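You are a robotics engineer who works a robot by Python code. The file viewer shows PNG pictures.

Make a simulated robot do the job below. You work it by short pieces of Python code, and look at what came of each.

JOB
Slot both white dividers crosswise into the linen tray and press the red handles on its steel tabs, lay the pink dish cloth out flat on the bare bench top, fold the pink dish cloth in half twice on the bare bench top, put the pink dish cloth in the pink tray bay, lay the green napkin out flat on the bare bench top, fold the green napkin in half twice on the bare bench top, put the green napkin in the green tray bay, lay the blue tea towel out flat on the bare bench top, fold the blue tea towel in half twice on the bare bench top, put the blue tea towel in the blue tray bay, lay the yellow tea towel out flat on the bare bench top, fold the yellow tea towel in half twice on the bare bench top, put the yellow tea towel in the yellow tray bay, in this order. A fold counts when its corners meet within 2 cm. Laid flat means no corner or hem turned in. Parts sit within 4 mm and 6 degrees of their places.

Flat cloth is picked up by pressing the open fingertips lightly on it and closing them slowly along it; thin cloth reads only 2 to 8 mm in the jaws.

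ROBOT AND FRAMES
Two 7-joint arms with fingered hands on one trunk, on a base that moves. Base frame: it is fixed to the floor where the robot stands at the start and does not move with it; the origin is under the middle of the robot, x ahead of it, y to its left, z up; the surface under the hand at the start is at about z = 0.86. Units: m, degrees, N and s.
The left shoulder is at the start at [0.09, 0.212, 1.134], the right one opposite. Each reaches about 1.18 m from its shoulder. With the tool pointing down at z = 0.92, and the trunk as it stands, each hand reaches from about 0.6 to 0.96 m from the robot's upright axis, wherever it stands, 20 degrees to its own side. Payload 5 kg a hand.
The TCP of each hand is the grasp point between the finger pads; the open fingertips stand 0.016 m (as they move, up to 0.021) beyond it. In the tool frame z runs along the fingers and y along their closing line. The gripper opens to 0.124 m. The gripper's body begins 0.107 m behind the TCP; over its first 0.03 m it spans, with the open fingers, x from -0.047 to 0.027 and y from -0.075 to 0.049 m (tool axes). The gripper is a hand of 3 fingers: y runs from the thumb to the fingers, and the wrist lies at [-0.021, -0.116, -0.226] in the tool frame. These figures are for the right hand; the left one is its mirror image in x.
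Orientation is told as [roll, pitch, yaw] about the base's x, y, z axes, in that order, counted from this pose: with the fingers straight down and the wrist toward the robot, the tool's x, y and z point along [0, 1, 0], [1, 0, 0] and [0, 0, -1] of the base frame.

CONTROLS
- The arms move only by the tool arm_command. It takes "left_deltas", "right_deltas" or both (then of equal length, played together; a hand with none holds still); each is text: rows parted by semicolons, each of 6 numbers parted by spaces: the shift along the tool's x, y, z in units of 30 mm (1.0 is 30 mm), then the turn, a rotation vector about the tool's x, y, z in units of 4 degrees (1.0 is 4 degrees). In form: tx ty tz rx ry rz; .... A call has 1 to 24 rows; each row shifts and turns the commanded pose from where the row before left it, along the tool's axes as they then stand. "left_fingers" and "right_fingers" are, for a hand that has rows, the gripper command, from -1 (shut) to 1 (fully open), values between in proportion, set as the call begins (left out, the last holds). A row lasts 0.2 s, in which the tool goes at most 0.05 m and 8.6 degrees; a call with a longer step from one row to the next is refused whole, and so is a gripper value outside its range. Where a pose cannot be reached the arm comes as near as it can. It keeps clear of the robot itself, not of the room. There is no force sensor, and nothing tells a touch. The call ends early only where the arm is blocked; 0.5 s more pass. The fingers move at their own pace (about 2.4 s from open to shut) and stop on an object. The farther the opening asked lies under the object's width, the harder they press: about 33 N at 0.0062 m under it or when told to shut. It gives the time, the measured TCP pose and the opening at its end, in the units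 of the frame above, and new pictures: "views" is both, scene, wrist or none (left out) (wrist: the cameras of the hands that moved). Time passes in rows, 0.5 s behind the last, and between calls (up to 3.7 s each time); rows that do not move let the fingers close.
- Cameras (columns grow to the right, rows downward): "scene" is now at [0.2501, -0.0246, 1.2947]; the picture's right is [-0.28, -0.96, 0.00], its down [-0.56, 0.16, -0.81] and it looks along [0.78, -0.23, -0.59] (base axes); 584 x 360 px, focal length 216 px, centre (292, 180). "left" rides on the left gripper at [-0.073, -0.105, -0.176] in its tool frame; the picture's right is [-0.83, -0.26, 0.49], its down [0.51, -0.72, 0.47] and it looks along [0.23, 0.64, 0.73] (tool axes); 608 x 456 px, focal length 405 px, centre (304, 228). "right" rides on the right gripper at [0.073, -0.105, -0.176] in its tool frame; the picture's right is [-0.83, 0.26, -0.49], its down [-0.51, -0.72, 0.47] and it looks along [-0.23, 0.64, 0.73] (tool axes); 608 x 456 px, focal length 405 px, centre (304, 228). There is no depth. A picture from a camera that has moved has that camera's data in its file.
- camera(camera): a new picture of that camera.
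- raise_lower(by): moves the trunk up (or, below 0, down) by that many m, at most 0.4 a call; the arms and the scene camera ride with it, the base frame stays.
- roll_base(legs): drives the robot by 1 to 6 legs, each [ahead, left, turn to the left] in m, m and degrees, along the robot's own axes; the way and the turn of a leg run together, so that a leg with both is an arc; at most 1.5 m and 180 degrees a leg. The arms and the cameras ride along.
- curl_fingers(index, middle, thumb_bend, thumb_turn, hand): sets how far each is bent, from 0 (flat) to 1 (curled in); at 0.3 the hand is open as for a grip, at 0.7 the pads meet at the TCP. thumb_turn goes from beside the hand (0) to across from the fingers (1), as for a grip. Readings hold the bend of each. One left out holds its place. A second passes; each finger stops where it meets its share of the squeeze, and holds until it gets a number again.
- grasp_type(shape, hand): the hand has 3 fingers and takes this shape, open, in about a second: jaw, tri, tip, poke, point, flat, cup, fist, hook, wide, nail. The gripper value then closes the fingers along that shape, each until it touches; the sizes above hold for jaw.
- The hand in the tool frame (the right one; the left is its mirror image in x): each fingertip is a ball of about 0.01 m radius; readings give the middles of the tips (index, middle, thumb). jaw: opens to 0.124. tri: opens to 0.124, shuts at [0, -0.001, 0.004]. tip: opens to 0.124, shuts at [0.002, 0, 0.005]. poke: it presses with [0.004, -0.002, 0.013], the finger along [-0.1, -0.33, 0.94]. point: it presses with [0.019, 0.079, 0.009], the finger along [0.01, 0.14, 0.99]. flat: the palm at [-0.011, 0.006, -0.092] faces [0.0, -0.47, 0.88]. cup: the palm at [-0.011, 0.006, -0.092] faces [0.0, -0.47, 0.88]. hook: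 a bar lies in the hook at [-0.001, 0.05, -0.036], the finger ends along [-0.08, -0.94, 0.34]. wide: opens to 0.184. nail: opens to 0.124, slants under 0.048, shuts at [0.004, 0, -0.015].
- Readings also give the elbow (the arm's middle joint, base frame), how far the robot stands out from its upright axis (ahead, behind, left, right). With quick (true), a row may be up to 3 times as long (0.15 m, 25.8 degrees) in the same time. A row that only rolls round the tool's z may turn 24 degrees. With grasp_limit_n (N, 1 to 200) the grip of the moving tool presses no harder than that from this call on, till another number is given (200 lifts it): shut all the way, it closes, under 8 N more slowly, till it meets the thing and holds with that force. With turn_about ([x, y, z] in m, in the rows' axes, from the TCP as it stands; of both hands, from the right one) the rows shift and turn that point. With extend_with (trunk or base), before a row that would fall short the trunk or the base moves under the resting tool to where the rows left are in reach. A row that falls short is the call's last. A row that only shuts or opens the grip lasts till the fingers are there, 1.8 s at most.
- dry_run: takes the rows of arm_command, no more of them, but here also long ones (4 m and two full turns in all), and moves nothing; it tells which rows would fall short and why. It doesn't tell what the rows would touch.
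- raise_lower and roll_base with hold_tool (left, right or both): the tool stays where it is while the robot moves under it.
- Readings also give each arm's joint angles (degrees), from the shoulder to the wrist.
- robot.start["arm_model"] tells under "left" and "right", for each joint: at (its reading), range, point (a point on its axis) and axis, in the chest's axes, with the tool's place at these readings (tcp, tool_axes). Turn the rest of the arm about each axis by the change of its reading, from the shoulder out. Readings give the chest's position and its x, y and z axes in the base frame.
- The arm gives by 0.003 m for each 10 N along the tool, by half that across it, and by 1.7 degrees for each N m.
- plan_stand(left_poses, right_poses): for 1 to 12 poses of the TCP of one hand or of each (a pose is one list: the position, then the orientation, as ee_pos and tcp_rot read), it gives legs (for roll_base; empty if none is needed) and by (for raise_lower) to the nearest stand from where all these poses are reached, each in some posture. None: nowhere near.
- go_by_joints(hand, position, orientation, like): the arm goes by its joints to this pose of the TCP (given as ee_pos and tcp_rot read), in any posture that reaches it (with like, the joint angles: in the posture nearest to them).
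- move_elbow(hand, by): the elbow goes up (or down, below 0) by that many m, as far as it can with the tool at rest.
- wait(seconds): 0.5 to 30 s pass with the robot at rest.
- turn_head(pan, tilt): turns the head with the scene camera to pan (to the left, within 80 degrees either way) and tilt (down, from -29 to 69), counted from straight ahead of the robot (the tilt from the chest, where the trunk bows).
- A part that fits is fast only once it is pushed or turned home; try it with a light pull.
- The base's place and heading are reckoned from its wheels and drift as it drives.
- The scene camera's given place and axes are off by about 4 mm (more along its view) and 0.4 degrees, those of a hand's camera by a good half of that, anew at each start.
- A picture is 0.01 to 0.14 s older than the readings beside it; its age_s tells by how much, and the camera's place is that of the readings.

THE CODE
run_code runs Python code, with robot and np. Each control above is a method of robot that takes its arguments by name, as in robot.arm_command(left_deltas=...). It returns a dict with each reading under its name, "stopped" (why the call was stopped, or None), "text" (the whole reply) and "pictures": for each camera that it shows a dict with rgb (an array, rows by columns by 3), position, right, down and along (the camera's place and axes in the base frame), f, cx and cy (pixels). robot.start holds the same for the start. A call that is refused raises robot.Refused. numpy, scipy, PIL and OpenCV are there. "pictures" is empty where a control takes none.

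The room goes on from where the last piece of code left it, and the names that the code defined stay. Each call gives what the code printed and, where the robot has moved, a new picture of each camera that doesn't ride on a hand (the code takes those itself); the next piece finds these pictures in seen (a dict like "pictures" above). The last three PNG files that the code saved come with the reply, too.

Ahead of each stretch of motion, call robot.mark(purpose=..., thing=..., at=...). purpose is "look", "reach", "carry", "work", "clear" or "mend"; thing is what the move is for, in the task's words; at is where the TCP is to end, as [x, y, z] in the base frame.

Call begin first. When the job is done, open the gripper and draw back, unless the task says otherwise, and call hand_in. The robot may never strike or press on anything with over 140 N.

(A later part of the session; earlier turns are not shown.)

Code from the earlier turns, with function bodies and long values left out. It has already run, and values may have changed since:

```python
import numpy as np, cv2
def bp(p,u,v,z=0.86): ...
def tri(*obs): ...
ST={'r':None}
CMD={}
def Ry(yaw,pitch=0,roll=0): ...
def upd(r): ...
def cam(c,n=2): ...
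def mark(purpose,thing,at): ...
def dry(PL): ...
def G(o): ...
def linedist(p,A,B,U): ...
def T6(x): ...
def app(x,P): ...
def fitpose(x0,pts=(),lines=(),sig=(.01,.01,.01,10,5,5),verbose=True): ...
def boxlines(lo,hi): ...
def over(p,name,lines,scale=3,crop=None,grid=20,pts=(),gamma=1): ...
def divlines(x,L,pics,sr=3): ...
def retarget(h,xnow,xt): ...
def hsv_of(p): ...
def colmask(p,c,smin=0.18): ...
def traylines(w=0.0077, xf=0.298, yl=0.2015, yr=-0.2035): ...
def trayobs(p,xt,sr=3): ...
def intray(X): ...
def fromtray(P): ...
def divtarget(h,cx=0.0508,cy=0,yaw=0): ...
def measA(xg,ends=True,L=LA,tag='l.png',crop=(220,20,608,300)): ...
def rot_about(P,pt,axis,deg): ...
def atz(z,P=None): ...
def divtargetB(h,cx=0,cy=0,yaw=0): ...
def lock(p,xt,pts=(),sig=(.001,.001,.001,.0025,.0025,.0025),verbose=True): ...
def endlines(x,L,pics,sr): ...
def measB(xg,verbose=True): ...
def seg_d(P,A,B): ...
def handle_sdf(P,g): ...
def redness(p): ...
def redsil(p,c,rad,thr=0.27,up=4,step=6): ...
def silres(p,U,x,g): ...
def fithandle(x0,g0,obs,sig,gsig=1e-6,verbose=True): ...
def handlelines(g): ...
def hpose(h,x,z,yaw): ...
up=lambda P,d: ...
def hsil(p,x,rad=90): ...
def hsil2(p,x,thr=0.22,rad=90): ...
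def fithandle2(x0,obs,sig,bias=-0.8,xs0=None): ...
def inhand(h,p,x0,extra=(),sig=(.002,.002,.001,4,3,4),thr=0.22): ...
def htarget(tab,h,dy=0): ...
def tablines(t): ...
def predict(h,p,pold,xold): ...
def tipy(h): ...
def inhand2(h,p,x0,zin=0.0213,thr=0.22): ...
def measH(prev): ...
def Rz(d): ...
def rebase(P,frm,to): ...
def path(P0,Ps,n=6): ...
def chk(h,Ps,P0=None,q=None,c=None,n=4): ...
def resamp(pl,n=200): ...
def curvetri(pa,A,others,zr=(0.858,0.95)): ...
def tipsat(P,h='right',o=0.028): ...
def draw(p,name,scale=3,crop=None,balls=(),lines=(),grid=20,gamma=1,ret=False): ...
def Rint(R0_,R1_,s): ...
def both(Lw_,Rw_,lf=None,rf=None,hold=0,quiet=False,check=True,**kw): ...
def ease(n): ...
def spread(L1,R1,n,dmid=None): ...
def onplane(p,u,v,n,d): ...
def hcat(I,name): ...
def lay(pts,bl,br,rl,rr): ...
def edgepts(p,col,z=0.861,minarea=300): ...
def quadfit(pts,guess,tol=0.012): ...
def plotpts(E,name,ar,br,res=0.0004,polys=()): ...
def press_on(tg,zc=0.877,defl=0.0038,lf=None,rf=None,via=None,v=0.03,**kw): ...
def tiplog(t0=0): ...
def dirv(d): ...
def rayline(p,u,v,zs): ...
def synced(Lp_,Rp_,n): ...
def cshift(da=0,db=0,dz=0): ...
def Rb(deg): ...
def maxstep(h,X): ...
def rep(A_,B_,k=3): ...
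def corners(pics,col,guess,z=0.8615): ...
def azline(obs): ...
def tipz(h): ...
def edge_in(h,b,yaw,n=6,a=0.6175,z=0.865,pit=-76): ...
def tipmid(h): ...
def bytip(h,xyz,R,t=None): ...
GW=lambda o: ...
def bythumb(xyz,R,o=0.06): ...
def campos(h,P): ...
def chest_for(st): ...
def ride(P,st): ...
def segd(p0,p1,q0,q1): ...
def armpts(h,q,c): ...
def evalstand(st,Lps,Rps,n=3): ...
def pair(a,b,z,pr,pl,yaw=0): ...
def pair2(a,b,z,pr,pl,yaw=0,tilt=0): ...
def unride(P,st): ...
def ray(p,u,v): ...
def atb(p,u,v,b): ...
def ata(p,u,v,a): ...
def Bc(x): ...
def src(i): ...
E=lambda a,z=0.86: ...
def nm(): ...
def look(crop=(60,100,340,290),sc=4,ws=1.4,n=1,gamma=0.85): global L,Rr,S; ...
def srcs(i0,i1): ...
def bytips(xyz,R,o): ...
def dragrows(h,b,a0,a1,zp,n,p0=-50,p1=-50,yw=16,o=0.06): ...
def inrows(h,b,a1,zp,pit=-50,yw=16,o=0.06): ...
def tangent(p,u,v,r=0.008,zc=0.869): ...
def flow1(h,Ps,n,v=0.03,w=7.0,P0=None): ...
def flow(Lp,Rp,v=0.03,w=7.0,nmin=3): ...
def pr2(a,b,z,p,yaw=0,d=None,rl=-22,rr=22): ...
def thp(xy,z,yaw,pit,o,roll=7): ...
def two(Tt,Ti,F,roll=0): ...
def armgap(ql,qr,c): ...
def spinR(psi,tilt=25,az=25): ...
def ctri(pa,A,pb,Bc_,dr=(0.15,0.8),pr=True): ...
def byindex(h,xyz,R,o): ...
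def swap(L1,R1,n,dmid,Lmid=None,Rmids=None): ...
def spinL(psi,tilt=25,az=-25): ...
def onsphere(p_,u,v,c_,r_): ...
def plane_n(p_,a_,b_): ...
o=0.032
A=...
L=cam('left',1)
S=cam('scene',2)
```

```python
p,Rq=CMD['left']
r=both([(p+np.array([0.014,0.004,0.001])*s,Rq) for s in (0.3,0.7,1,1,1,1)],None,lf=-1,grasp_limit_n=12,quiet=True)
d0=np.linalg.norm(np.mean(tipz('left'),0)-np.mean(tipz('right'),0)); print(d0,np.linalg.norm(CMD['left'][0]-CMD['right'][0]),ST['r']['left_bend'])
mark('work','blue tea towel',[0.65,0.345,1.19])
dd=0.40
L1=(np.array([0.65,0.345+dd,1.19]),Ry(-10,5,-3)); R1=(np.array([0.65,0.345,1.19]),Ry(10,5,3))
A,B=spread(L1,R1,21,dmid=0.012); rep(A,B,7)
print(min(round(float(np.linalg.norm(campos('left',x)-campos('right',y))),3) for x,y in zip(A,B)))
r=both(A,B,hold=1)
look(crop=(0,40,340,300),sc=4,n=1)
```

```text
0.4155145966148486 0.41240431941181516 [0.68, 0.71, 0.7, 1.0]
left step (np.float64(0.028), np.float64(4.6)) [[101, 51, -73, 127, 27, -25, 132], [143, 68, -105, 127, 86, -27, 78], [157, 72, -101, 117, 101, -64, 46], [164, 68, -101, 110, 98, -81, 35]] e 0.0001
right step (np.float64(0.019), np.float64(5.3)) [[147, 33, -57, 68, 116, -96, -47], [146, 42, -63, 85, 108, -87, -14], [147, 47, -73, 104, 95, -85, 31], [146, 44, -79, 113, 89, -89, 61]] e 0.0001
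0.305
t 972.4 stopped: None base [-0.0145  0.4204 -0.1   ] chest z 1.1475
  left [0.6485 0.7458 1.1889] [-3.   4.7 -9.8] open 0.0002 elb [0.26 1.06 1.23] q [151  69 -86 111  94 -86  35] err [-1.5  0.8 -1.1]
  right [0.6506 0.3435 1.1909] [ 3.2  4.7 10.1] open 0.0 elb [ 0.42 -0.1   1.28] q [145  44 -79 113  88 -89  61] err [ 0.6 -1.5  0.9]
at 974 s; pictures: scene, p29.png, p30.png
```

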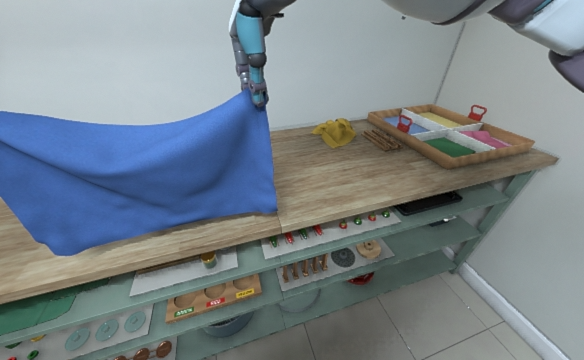

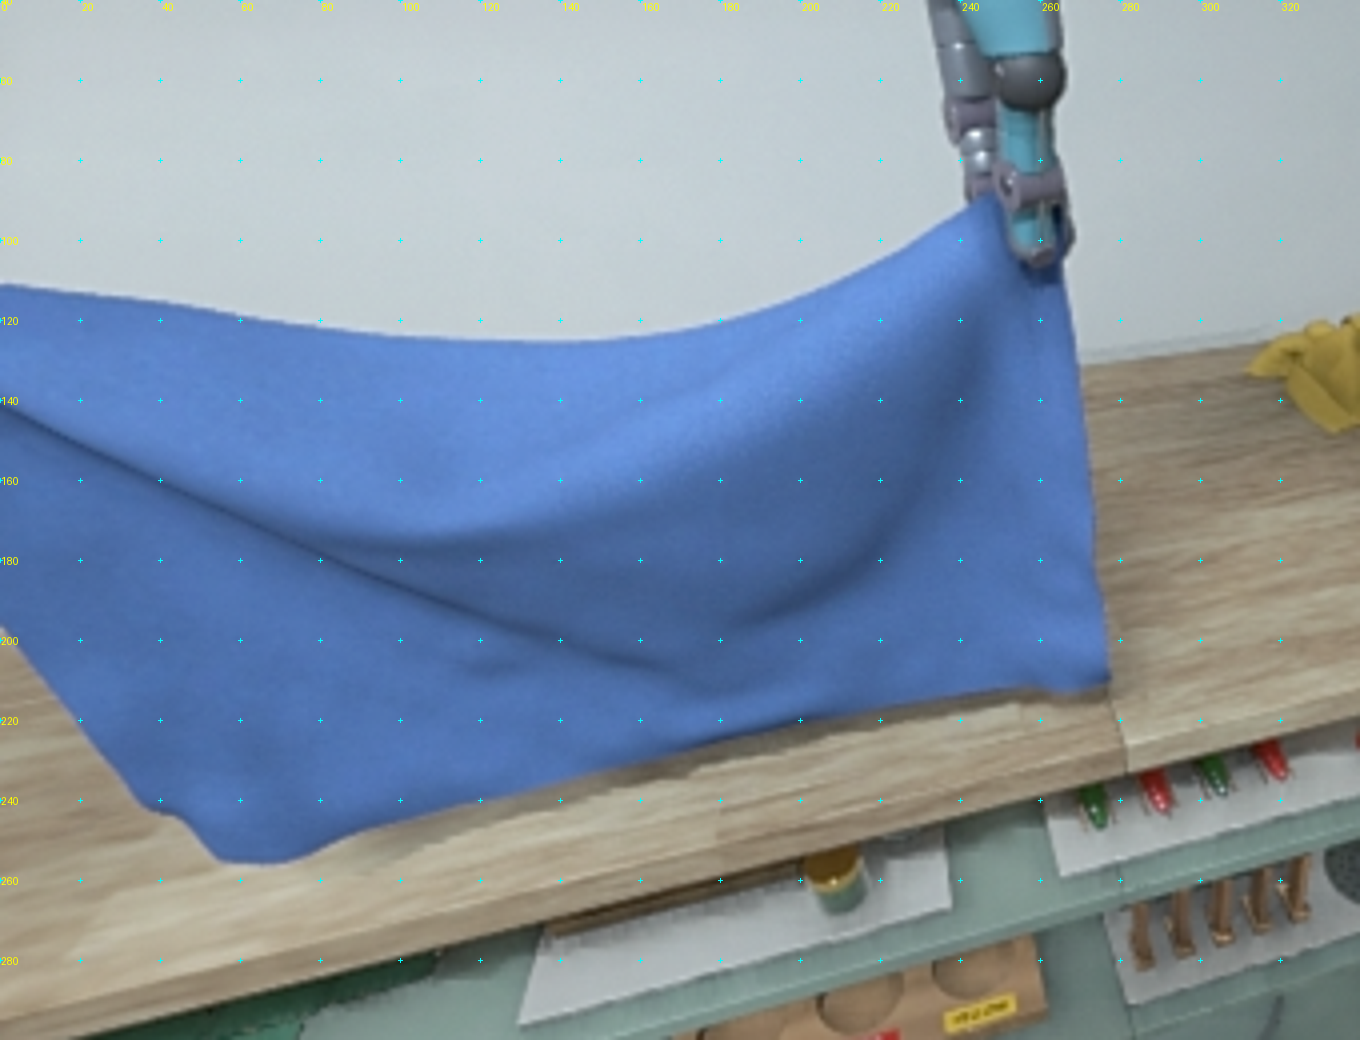

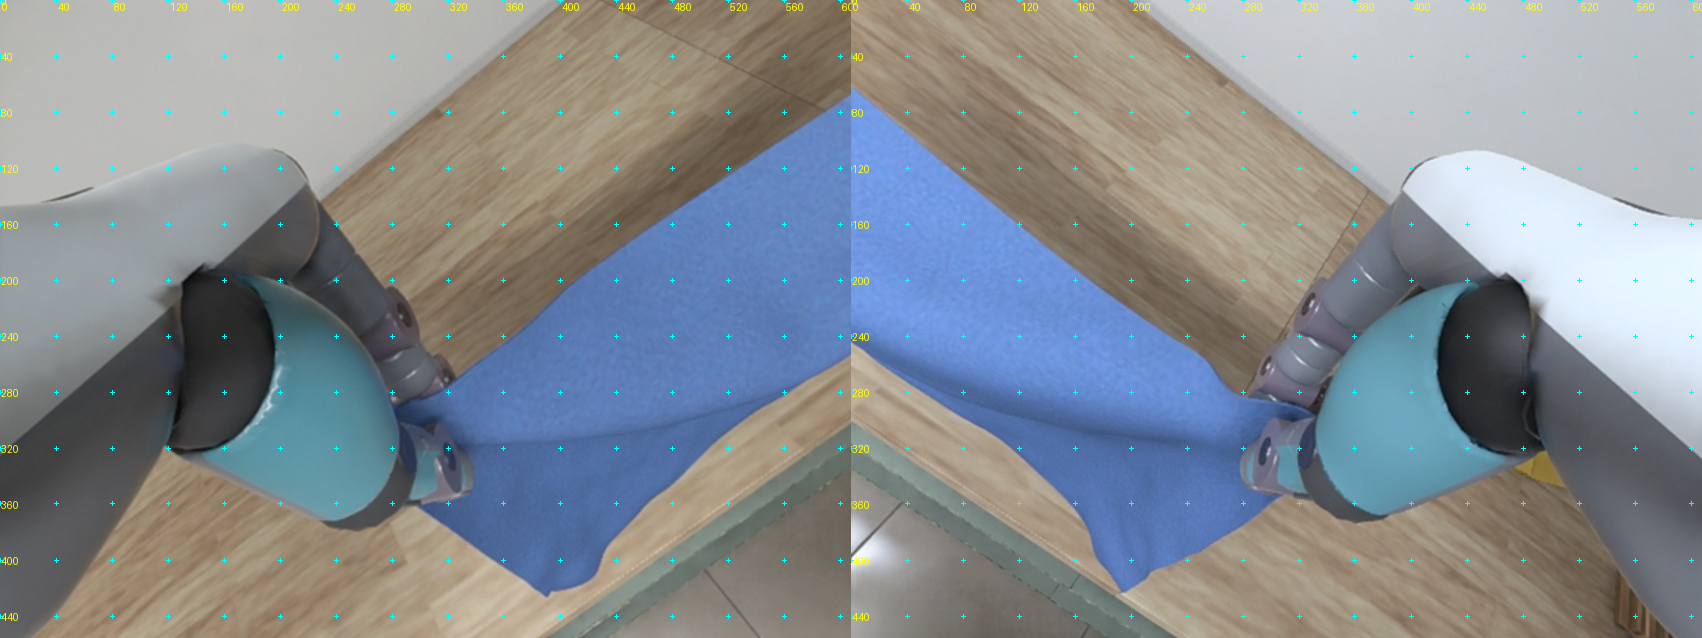

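```python
S=cam('scene',2); L=cam('left',2); Rr=cam('right',2)
hcat([draw(L,None,scale=5,crop=(330,340,480,440),gamma=0.5,grid=20,ret=True),draw(Rr,None,scale=5,crop=(140,340,290,440),gamma=0.5,grid=20,ret=True)],nm())
hcat([draw(S,None,scale=8,crop=(10,210,120,270),gamma=0.5,grid=10,ret=True),draw(S,None,scale=8,crop=(220,180,300,240),gamma=0.5,grid=10,ret=True)],nm())
print(tri((S,277,211.5),(Rr,195,422)),tri((S,38,242),(L,391,426)),tri((S,52,254),(L,391,426)))
print(np.round(bp(Rr,195,422,0.862),3),np.round(bp(L,391,426,0.862),3))
Ht=ctri(S,[(20,113),(60,119),(100,124),(140,125.5),(180,120),(220,103)],Rr,[(0,63),(100,140),(180,200),(250,252),(275,283)],dr=(0.3,0.7))
```

```text
(array([0.6172, 0.324 , 0.9247]), [array([ 0.7, -0.2]), array([-1.4, -1. ])]) (array([0.6183, 0.7783, 0.9755]), [array([-0.3,  0.1]), array([ 0.1, -0.5])]) (array([0.6264, 0.7865, 0.9301]), [array([-0.9,  0.5]), array([ 0.3, -1.4])])
[0.627 0.313 0.862] [0.637 0.801 0.862]
(20, 113) [0.797 0.792 1.161] 298.4
(60, 119) [0.754 0.71  1.154] 192.4
(100, 124) [0.704 0.627 1.153] 82.1
(140, 125.5) [0.683 0.558 1.149] 0.9
(180, 120) [0.68  0.488 1.153] 0.7
(220, 103) [0.663 0.409 1.182] 0.6
at 974 s; pictures: p31.png, p32.png
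```

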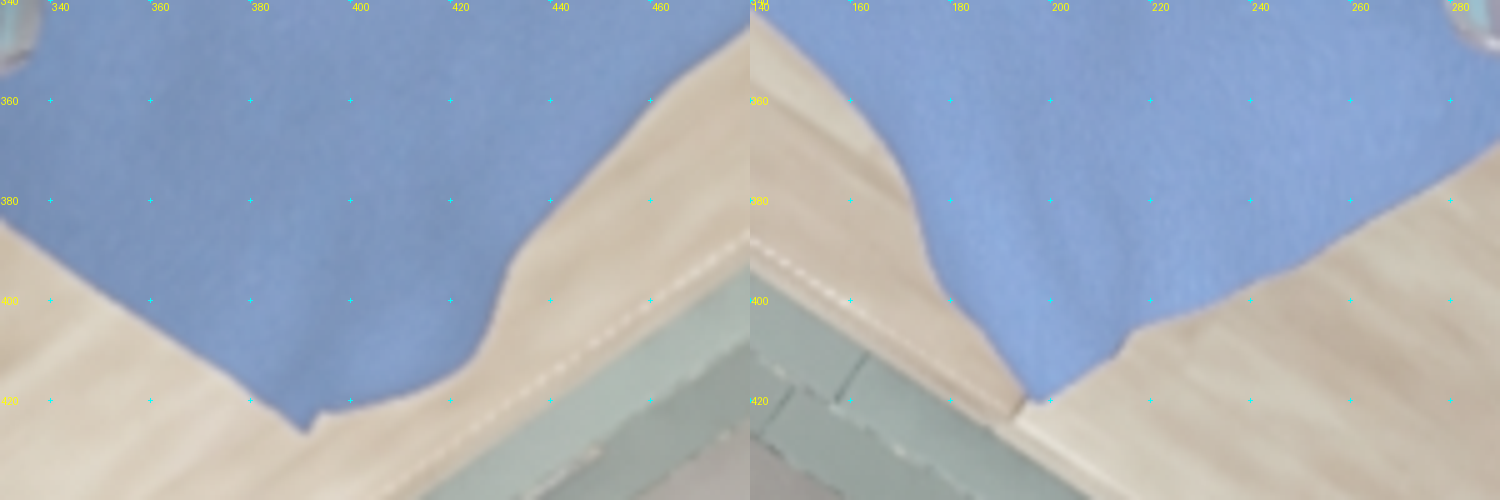

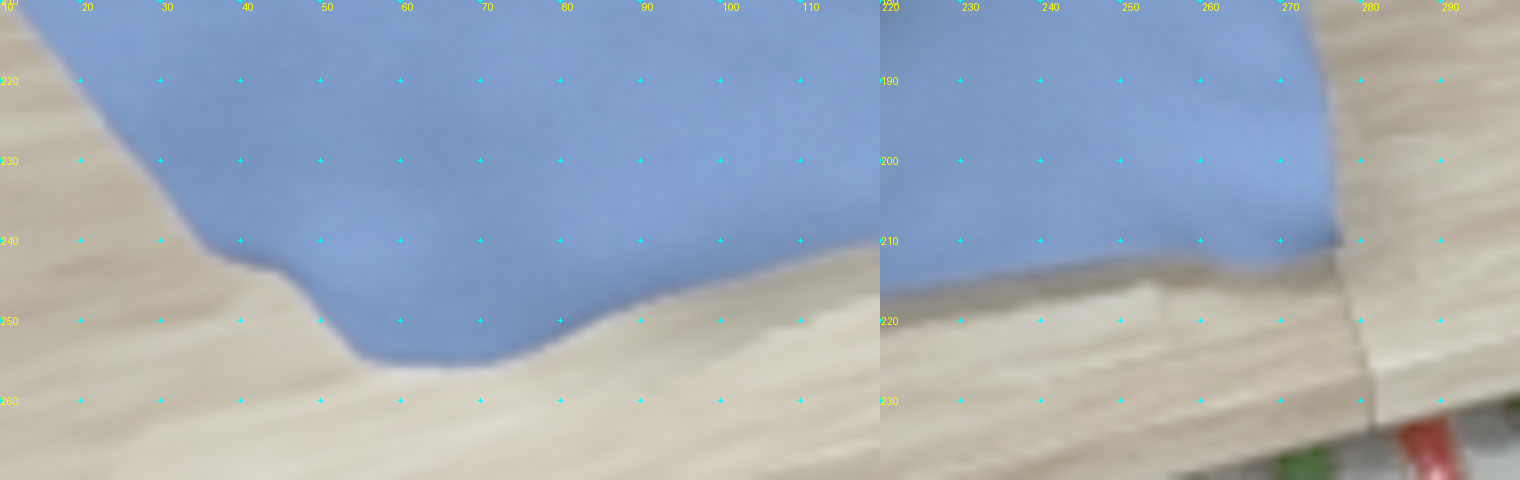

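```python
mark('work','blue tea towel',[0.925,0.345,0.893])
upd(robot.turn_head(pan=5,tilt=35.9))
pr=[(0.622,1.185),(0.600,1.125),(0.660,1.046),(0.770,0.968),(0.867,0.917),(0.927,0.893)]
pl=[(0.622,1.178),(0.600,1.116),(0.656,1.038),(0.762,0.964),(0.858,0.916),(0.917,0.893)]
pit=[5,8,12,17,20,20]
Lp=[(np.array([a,0.755,z]),Ry(-10,p,-3)) for (a,z),p in zip(pl,pit)]; Rp=[(np.array([a,0.343,z]),Ry(10,p,3)) for (a,z),p in zip(pr,pit)]
A,B=synced(Lp,Rp,24); rep(A,B,6)
r=both(A,B)
look(crop=(100,100,440,300),sc=4,n=2)
```

```text
left step (np.float64(0.025), np.float64(1.0)) [[151, 70, -86, 112, 95, -86, 35], [146, 75, -90, 120, 92, -82, 37], [137, 64, -96, 103, 89, -75, 31], [131, 50, -97, 79, 92, -72, 21], [127, 40, -97, 61, 94, -71, 12]] e 0.0001
right step (np.float64(0.027), np.float64(1.0)) [[145, 45, -79, 114, 89, -90, 62], [140, 47, -82, 122, 86, -87, 67], [132, 41, -88, 104, 82, -81, 56], [126, 30, -90, 79, 83, -77, 41], [124, 22, -90, 61, 84, -74, 30]] e 0.0002
t 980.8 stopped: None base [-0.0146  0.4203 -0.1   ] chest z 1.1457
  left [0.9172 0.7564 0.8933] [ -2.9  19.9 -10.2] open 0.0002 elb [0.46 0.91 1.15] q [126  40 -94  61  92 -72  12] err [0.2 1.4 0.3]
  right [0.9279 0.3427 0.8947] [ 3.3 20.  10.1] open 0.0 elb [0.53 0.06 1.13] q [124  22 -88  60  83 -75  30] err [ 0.9 -0.3  1.7]
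at 981 s; pictures: scene, p33.png, p34.png
```

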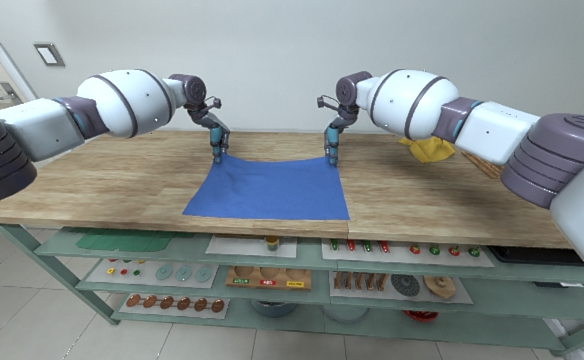

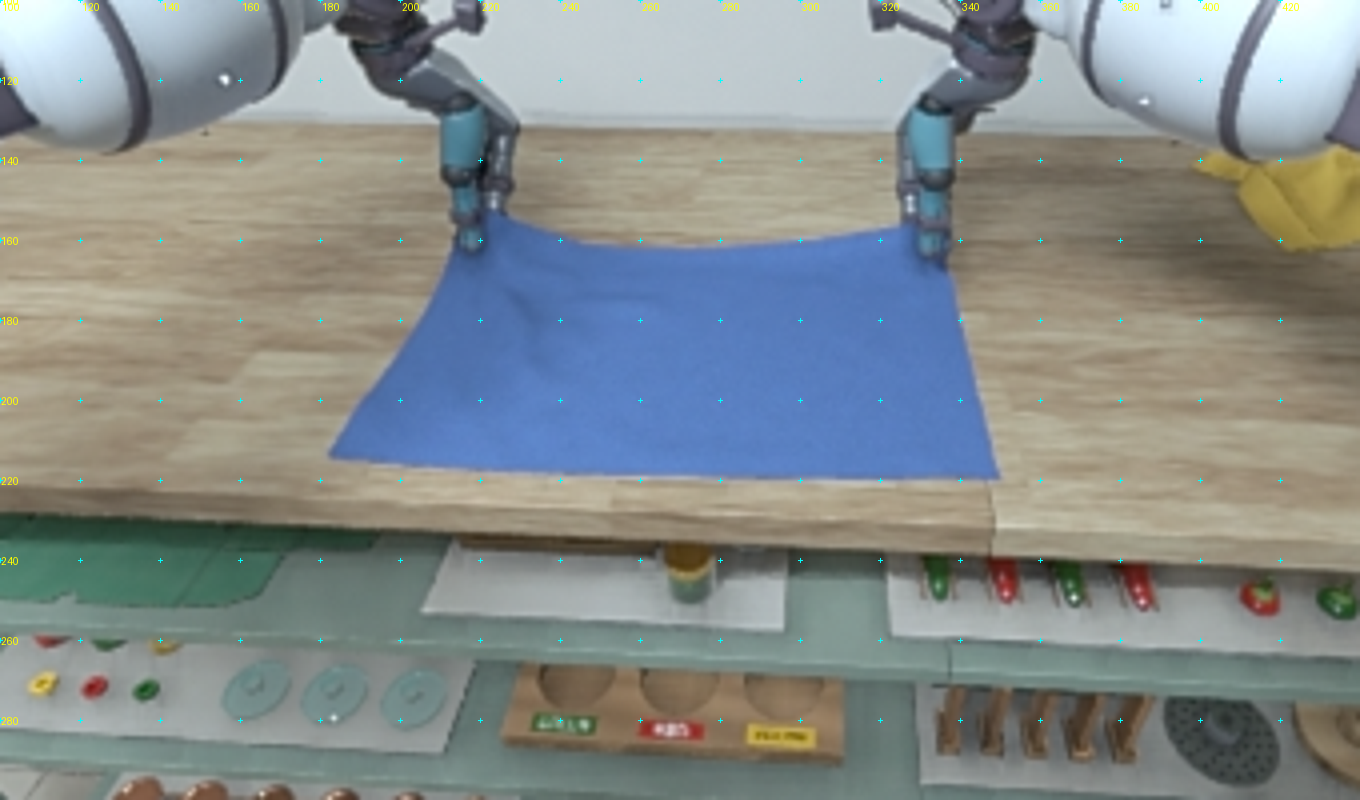

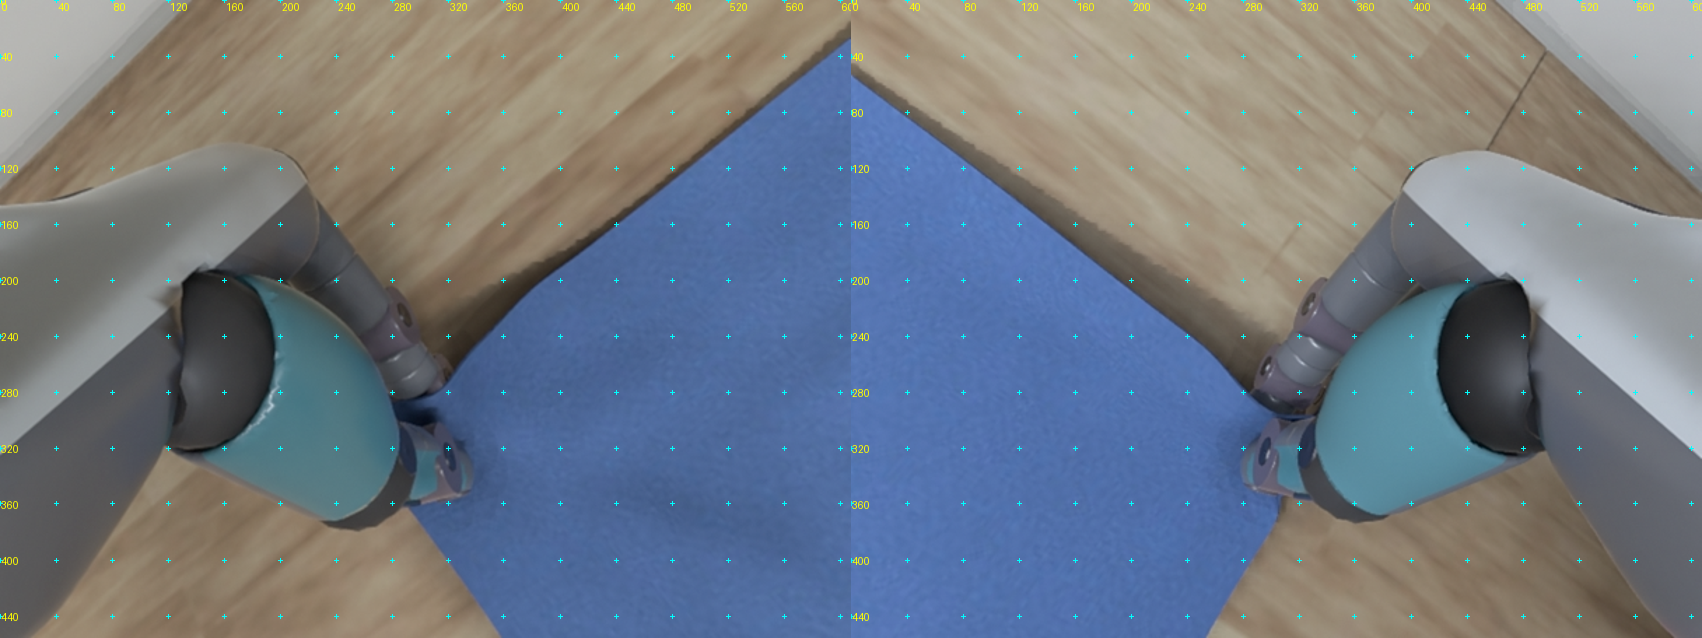

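```python
for u,v in [(182,214.3),(230,217.3),(290,219),(350,219.3)]: print(np.round(bp(S,u,v,0.861),4))
print('edge',[np.round(bp(S,u,v,0.860),4).tolist() for u,v in [(150,223.5),(250,227.2),(348,231)]])
print('far',[np.round(bp(L,u,v,0.864),3).tolist() for u,v in [(400,190),(500,110),(600,33)]],[np.round(bp(Rr,u,v,0.864),3).tolist() for u,v in [(200,205),(100,130),(0,57)]])
```

```text
[0.6542 0.78   0.861 ]
[0.6522 0.6395 0.861 ]
[0.6573 0.4716 0.861 ]
[0.6675 0.3069 0.861 ]
edge [[0.6153, 0.8513, 0.86], [0.6213, 0.5755, 0.86], [0.6263, 0.3175, 0.86]]
far [[0.946, 0.675, 0.864], [0.947, 0.605, 0.864], [0.946, 0.541, 0.864]] [[0.947, 0.424, 0.864], [0.945, 0.493, 0.864], [0.943, 0.556, 0.864]]
at 981 s; pictures: none, as the robot has not moved
```

```python
mark('clear','blue tea towel',[0.915,0.34,0.96])
L0=np.array([0.921,0.757,0.894]); R0=np.array([0.927,0.3415,0.894])
seq=[((0,0,0),18)]+[((0,0,0),16)]*4+[((0.003,0,0.004),15),((0.006,0,0.014),13),((0.006,0,0.030),9),((0.0,0,0.050),4),((-0.012,0,0.068),-1)]
r=both([(L0+np.array(d),Ry(-10,p,-1)) for d,p in seq],[(R0+np.array(d),Ry(10,p,1)) for d,p in seq],lf=GW(0.095),rf=G(0.09))
look(crop=(150,120,390,260),sc=6,n=2)
```

```text
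t 983.2 stopped: None base [-0.0147  0.4203 -0.1   ] chest z 1.1456
  left [0.9067 0.7571 0.9605] [-0.8 -1.3 -9.9] open 0.0964 elb [0.39 0.99 1.17] q [131  53 -95  83  80 -55  25] err [-2.3  0.1 -1.5]
  right [0.9145 0.3417 0.9625] [ 1.  -1.   9.7] open 0.0907 elb [ 0.5  -0.02  1.17] q [128  33 -90  84  67 -64  47] err [-0.5  0.2  0.5]
at 983 s; pictures: scene, p35.png, p36.png
```

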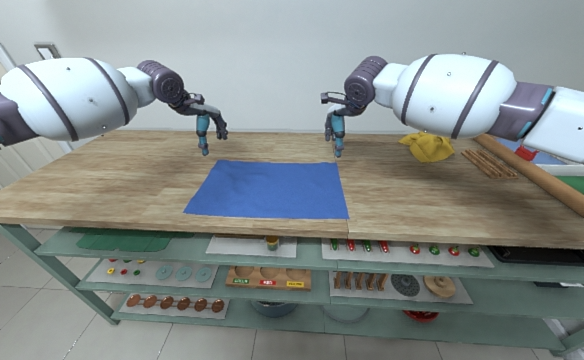

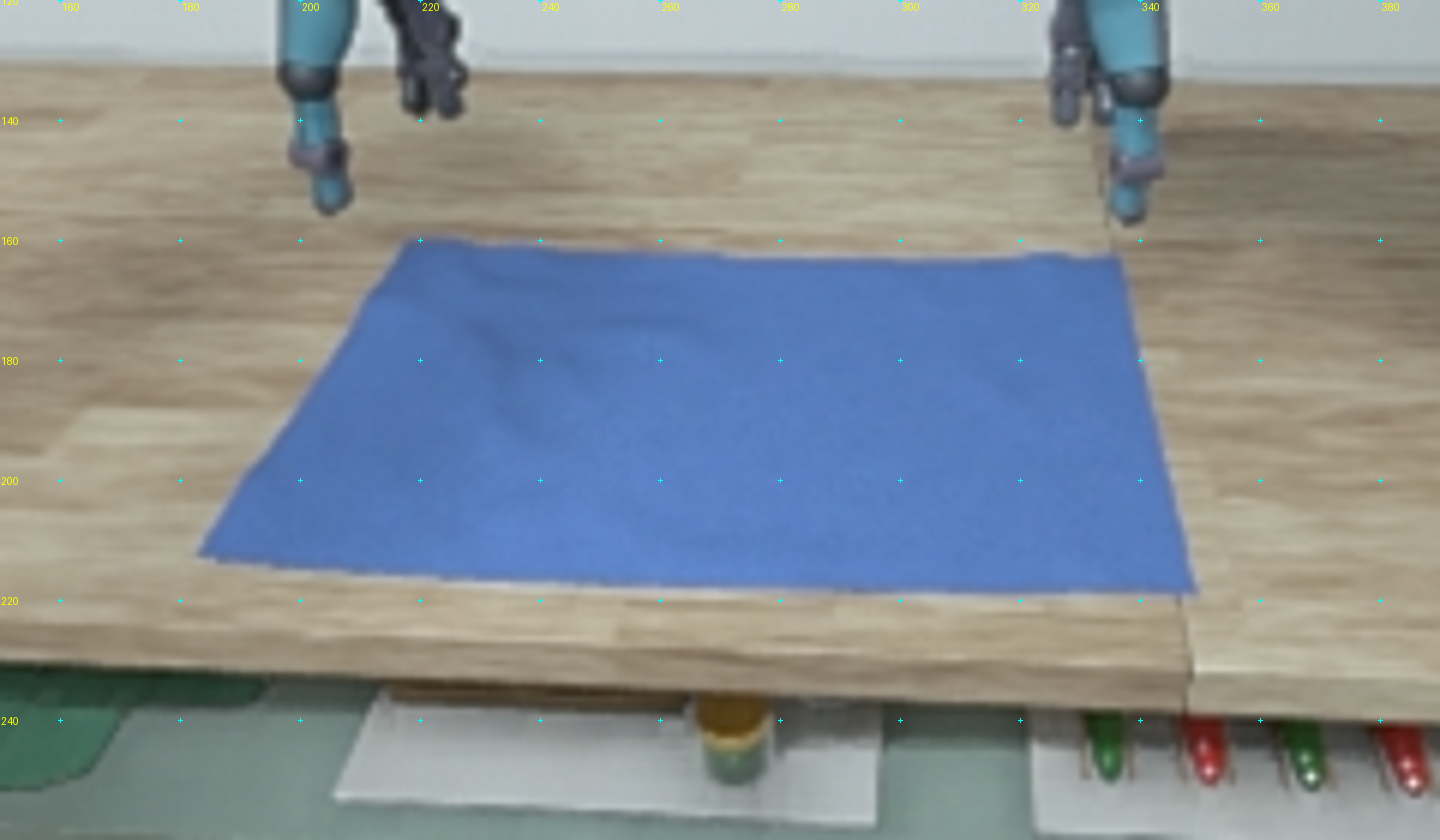

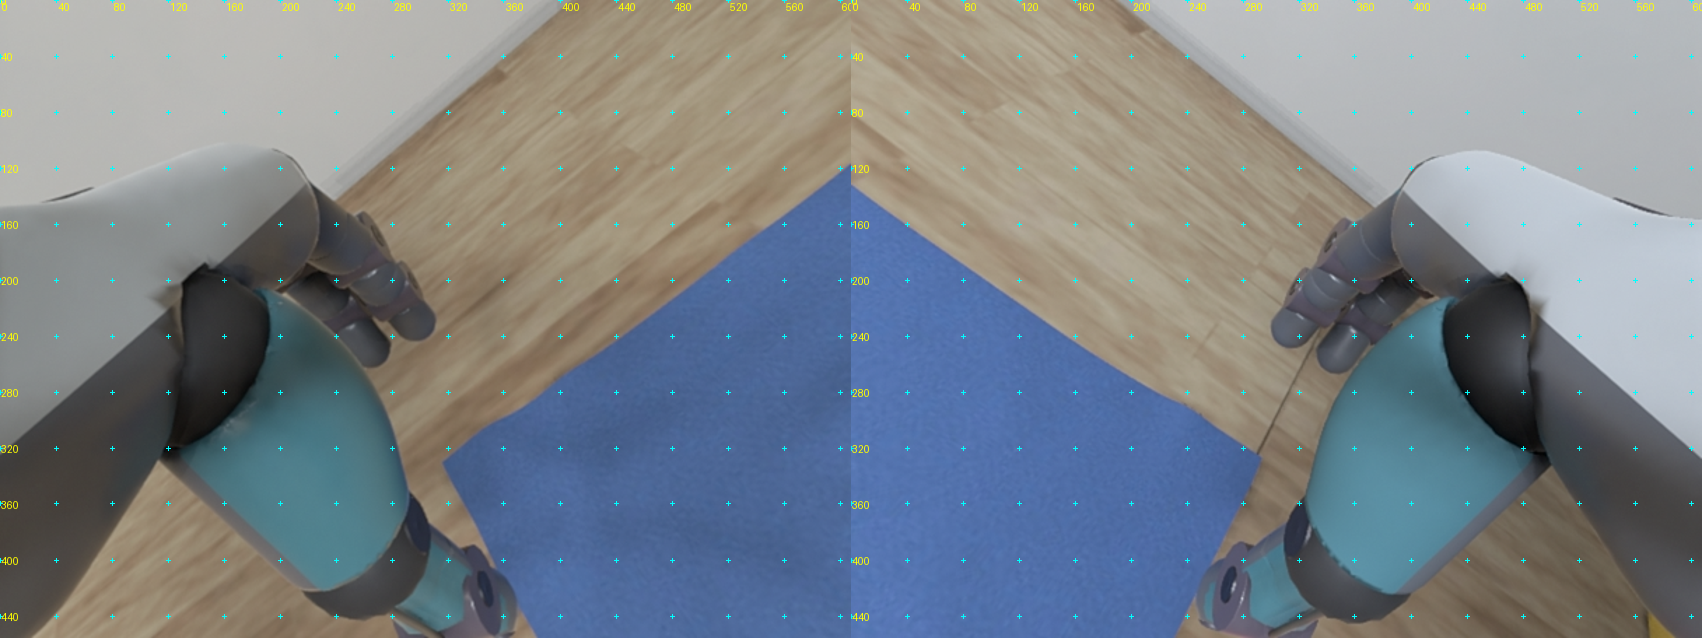

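```python
S160,L160,R160=S,L,Rr
Q=corners([S,L,Rr],'blue',[(0.66,0.778),(0.668,0.308),(0.95,0.315),(0.95,0.78)])
print('far L',np.round(bp(L,316,330,0.8615),4),'far R',np.round(bp(Rr,292,325,0.8615),4))
print('S',[np.round(bp(S,u,v,0.8615),4).tolist() for u,v in [(182.7,212.5),(349.3,218.7),(337,162.7),(218,159.7)]])
print(tri((L,316,330),(S,218,159.7)),tri((Rr,292,325),(S,337,162.7)))
print('diag',np.linalg.norm(Q[0]-Q[2]),np.linalg.norm(Q[1]-Q[3]))
S=cam('scene',8); draw(S,nm(),scale=9,crop=(175,150,360,240),gamma=1.0,grid=0)
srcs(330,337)
```

```text
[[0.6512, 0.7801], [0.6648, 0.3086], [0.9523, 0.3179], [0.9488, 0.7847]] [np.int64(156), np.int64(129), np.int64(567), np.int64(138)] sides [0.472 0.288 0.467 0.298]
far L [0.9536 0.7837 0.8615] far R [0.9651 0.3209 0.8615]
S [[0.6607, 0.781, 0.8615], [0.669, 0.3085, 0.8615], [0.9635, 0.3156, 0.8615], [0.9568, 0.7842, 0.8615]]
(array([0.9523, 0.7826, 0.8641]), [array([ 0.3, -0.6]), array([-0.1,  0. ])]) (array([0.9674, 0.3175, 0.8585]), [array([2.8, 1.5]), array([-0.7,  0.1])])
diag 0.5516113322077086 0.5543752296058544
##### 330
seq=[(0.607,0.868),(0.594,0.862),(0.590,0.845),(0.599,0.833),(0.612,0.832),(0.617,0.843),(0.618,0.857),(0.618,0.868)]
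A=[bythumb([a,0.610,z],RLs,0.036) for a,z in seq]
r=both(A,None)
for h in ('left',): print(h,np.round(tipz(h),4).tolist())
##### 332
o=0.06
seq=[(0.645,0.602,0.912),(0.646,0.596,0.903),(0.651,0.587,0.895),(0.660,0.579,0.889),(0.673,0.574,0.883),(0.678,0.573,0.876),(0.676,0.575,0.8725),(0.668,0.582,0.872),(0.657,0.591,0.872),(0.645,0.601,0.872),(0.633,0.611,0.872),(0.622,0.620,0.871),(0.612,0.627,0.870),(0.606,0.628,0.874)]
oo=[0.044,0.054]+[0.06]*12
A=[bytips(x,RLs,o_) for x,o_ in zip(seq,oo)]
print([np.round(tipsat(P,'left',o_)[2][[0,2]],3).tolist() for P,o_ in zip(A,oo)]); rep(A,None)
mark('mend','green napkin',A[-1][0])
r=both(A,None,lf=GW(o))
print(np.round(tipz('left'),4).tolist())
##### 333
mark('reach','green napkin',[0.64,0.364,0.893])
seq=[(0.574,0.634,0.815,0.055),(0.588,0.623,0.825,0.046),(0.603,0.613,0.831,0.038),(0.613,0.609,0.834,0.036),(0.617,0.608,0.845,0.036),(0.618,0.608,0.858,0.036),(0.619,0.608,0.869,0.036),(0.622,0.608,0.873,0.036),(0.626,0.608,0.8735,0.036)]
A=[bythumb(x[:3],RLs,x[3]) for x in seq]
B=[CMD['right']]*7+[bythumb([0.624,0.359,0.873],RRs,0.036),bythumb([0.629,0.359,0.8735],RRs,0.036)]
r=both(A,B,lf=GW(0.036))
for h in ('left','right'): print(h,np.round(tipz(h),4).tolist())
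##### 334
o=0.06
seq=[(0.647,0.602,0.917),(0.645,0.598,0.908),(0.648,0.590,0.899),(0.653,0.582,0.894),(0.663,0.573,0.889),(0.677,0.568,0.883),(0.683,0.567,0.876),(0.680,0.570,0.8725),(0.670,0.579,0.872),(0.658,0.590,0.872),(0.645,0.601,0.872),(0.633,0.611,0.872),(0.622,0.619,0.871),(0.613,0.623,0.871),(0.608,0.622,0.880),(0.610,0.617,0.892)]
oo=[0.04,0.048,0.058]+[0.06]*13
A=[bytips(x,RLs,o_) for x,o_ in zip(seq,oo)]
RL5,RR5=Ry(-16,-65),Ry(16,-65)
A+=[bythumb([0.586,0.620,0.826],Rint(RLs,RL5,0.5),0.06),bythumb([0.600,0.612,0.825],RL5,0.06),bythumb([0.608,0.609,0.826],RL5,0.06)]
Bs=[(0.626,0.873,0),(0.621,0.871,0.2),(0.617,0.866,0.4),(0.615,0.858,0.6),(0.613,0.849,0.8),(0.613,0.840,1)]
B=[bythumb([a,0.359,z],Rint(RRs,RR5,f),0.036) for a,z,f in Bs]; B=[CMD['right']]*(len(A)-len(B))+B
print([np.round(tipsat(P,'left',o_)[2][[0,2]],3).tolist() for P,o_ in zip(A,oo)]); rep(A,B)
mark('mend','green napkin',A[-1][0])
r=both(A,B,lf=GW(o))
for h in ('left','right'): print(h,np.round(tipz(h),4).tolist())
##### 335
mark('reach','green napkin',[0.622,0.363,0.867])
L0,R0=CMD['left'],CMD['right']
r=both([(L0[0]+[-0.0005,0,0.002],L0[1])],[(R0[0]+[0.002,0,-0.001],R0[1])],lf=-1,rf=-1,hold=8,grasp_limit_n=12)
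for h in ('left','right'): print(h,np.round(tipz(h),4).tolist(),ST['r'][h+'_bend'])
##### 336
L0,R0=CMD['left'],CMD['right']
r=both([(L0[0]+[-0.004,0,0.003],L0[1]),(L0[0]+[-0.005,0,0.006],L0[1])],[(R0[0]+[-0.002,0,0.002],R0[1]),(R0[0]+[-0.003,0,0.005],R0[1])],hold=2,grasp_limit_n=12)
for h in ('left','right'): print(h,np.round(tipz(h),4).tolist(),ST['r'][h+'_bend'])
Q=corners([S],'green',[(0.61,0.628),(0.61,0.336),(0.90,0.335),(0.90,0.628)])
at 983 s; pictures: p37.png
```

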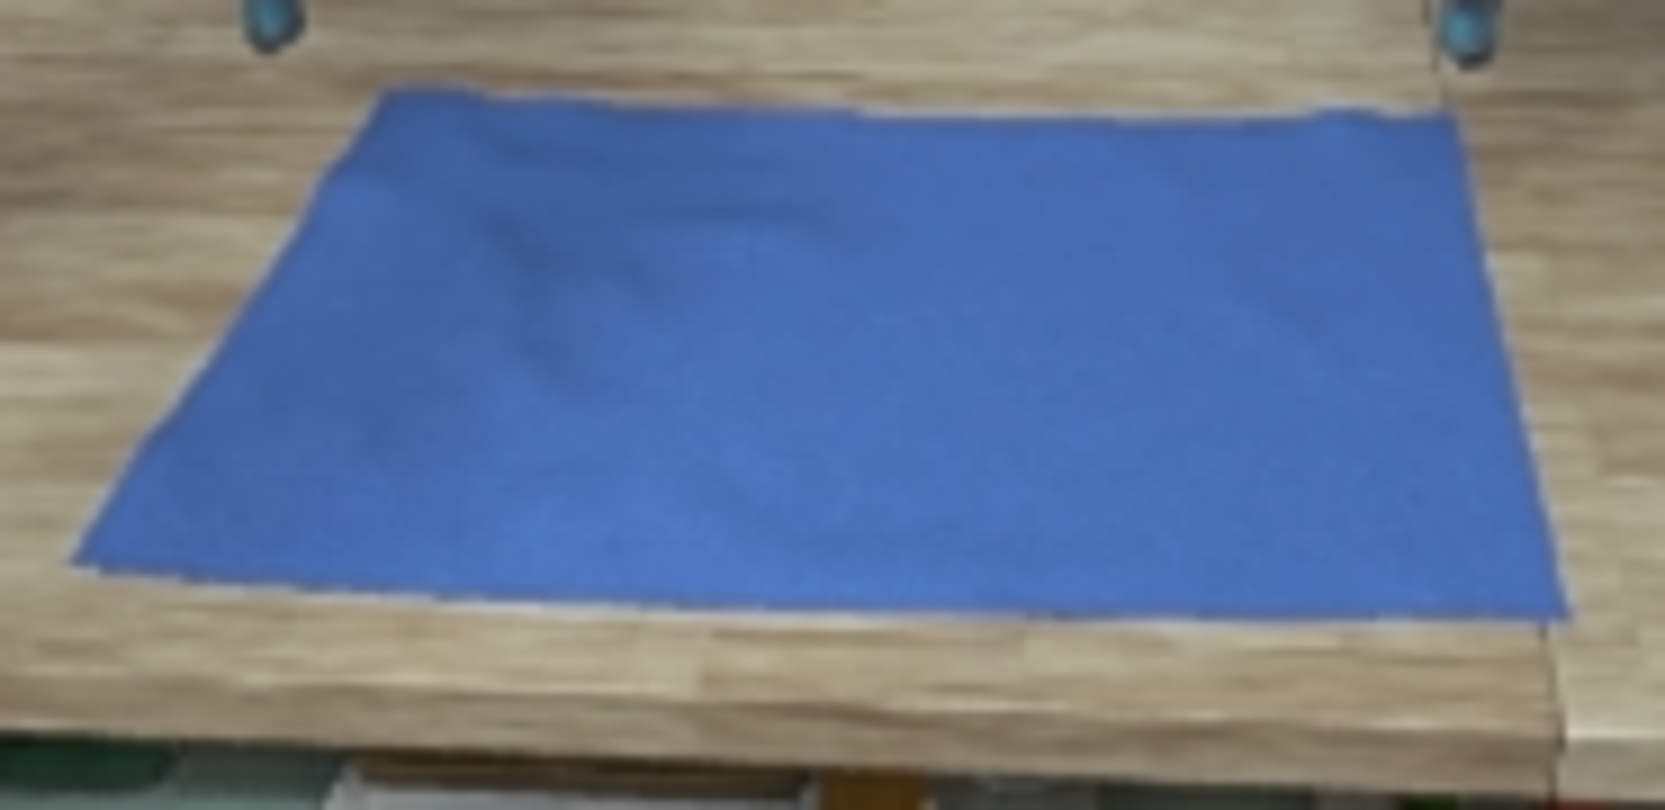

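```python
BQ=np.array([(0.661,0.781),(0.669,0.3085),(0.965,0.319),(0.954,0.784)])
o=0.06; bl,br=0.748,0.342
RL_,RR_=Ry(-16,-50),Ry(16,-50)
Lp=[(np.array([0.77,0.757,0.975]),Ry(-13,-20)),bytips([0.664,bl,0.962],Ry(-16,-42),o),bytips([0.640,bl,0.886],RL_,o)]
Rp=[(np.array([0.78,0.340,0.975]),Ry(13,-20)),bytips([0.670,br,0.962],Ry(16,-42),o),bytips([0.647,br,0.886],RR_,o)]
A,B=synced(Lp,Rp,14); rep(A,B,7)
print([np.round(tipsat(P,'left',o)[2][[0,2]],3).tolist() for P in A])
mark('reach','blue tea towel',Rp[-1][0])
r=both(A,B,lf=GW(o),rf=G(o))
for h in ('left','right'): print(h,np.round(tipz(h),4).tolist())
L=cam('left',3); Rr=cam('right',3); S=cam('scene',3)
EL=[[(0.617,0.85,0.86),(0.627,0.25,0.86)],[(0.617,0.85,0.8315),(0.627,0.25,0.8315)]]
hcat([draw(L,None,scale=2.3,crop=(240,60,608,456),gamma=0.7,grid=20,ret=True,lines=[[(0.6185,0.76,0.86),(0.6205,0.64,0.86)],[(0.6185,0.76,0.8315),(0.6205,0.64,0.8315)]]),draw(Rr,None,scale=2.3,crop=(0,60,368,456),gamma=0.7,grid=20,ret=True,lines=[[(0.6255,0.33,0.86),(0.6235,0.45,0.86)],[(0.6255,0.33,0.8315),(0.6235,0.45,0.8315)]])],nm())
```

```text
left step (np.float64(0.036), np.float64(4.9)) [[131, 55, -95, 87, 78, -54, 27], [123, 87, -94, 131, 31, -33, 62], [115, 92, -117, 134, -57, -37, 129]] e 0.0002
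right step (np.float64(0.037), np.float64(4.9)) [[128, 35, -91, 89, 65, -63, 50], [120, 56, -91, 136, 18, -66, 82], [98, 59, -101, 140, -34, -69, 99]] e 0.002
[[0.853, 0.959], [0.833, 0.959], [0.81, 0.96], [0.782, 0.96], [0.752, 0.959], [0.719, 0.957], [0.685, 0.953], [0.653, 0.945], [0.626, 0.932], [0.608, 0.913], [0.597, 0.89], [0.592, 0.866], [0.59, 0.843], [0.589, 0.825]]
t 987.1 stopped: None base [-0.0145  0.4204 -0.1   ] chest z 1.1438
  left [0.6122 0.7568 0.8574] [  0.3 -50.  -16.4] open 0.0598 elb [0.09 1.11 1.12] q [ 115   92 -116  133  -58  -37  130] err [-0.1  0.9 -1.2]
  right [0.6185 0.3323 0.8577] [  0.3 -49.9  15.9] open 0.0599 elb [ 0.32 -0.19  1.  ] q [ 96  59 -99 140 -34 -69  99] err [-0.8 -1.8 -0.9]
left [[0.6375, 0.74, 0.884], [0.644, 0.7628, 0.8843], [0.5901, 0.7641, 0.8237]]
right [[0.6438, 0.3489, 0.8838], [0.6515, 0.3243, 0.8852], [0.5964, 0.3258, 0.8235]]
at 987 s; pictures: scene, p38.png
```

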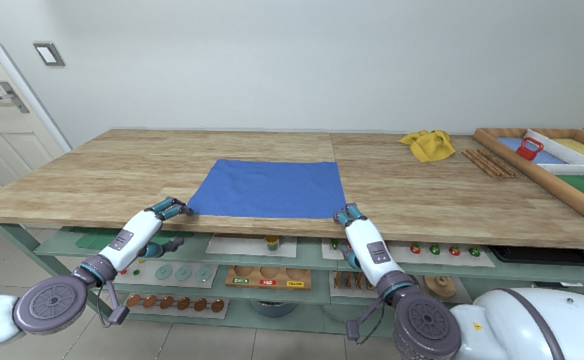

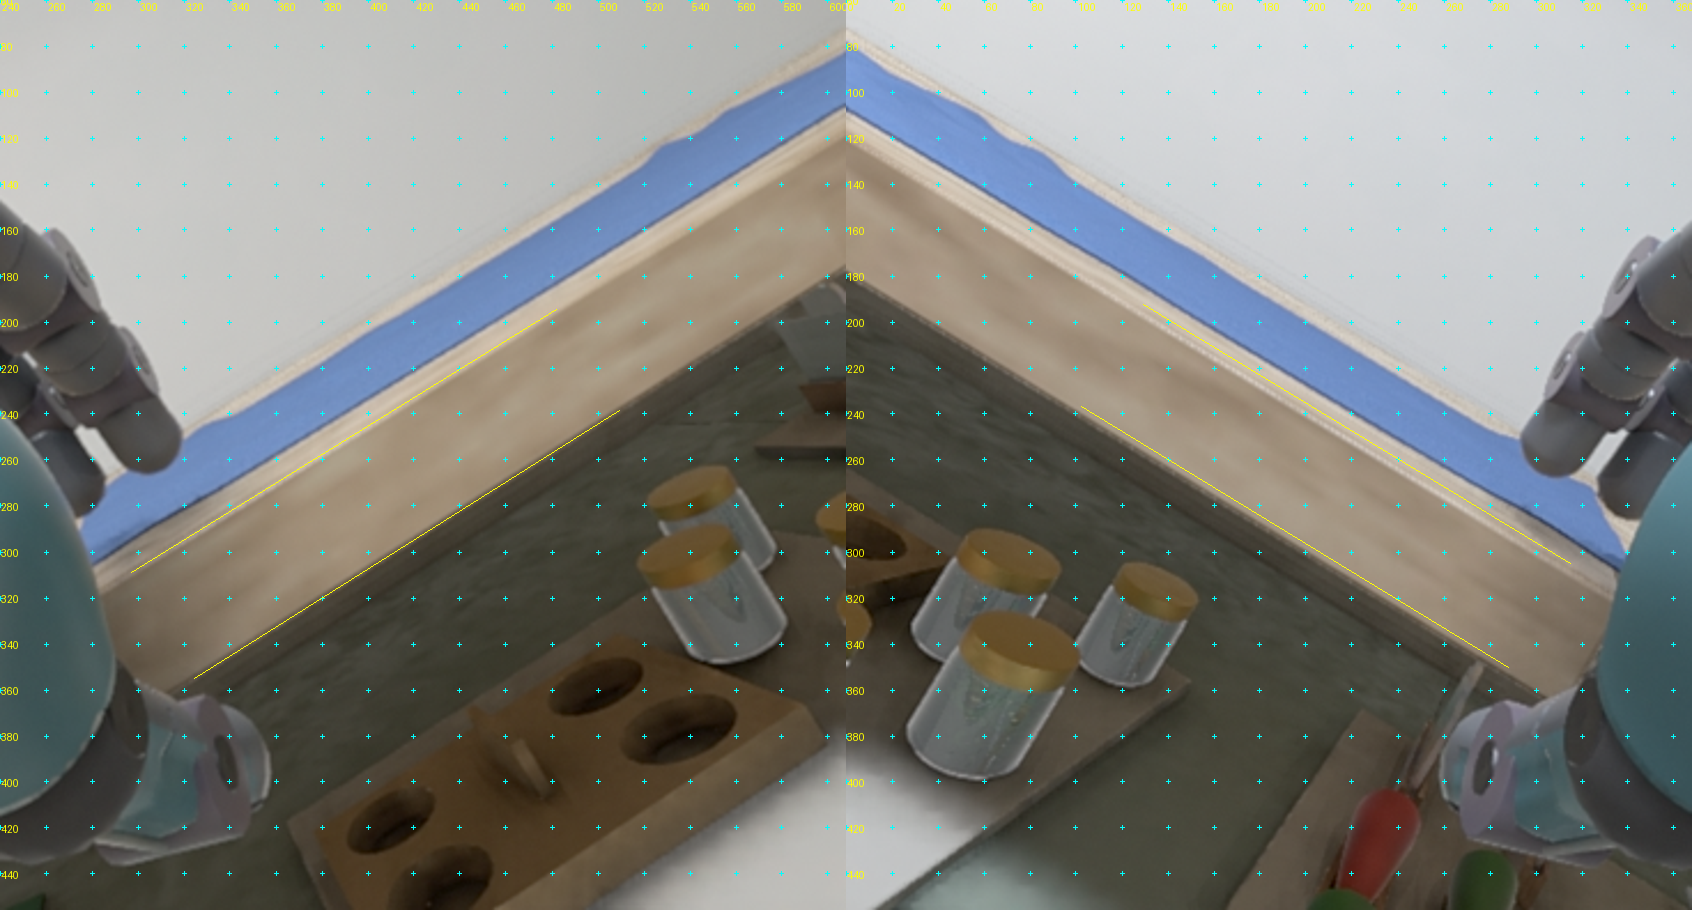

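```python
S=cam('scene',6)
EL=[[(0.6165,0.85,0.86),(0.627,0.25,0.86)],[(0.6165,0.85,0.8315),(0.627,0.25,0.8315)]]
hcat([draw(S,None,scale=11,crop=(150,190,230,255),gamma=0.8,grid=10,ret=True,lines=EL,balls=tipz('left')),draw(S,None,scale=11,crop=(305,195,385,260),gamma=0.8,grid=10,ret=True,lines=EL,balls=tipz('right'))],nm())
hcat([draw(S,None,scale=11,crop=(150,190,230,255),gamma=0.8,grid=10,ret=True),draw(S,None,scale=11,crop=(305,195,385,260),gamma=0.8,grid=10,ret=True)],nm())
```

```text
at 987 s; pictures: p39.png, p0.png
```

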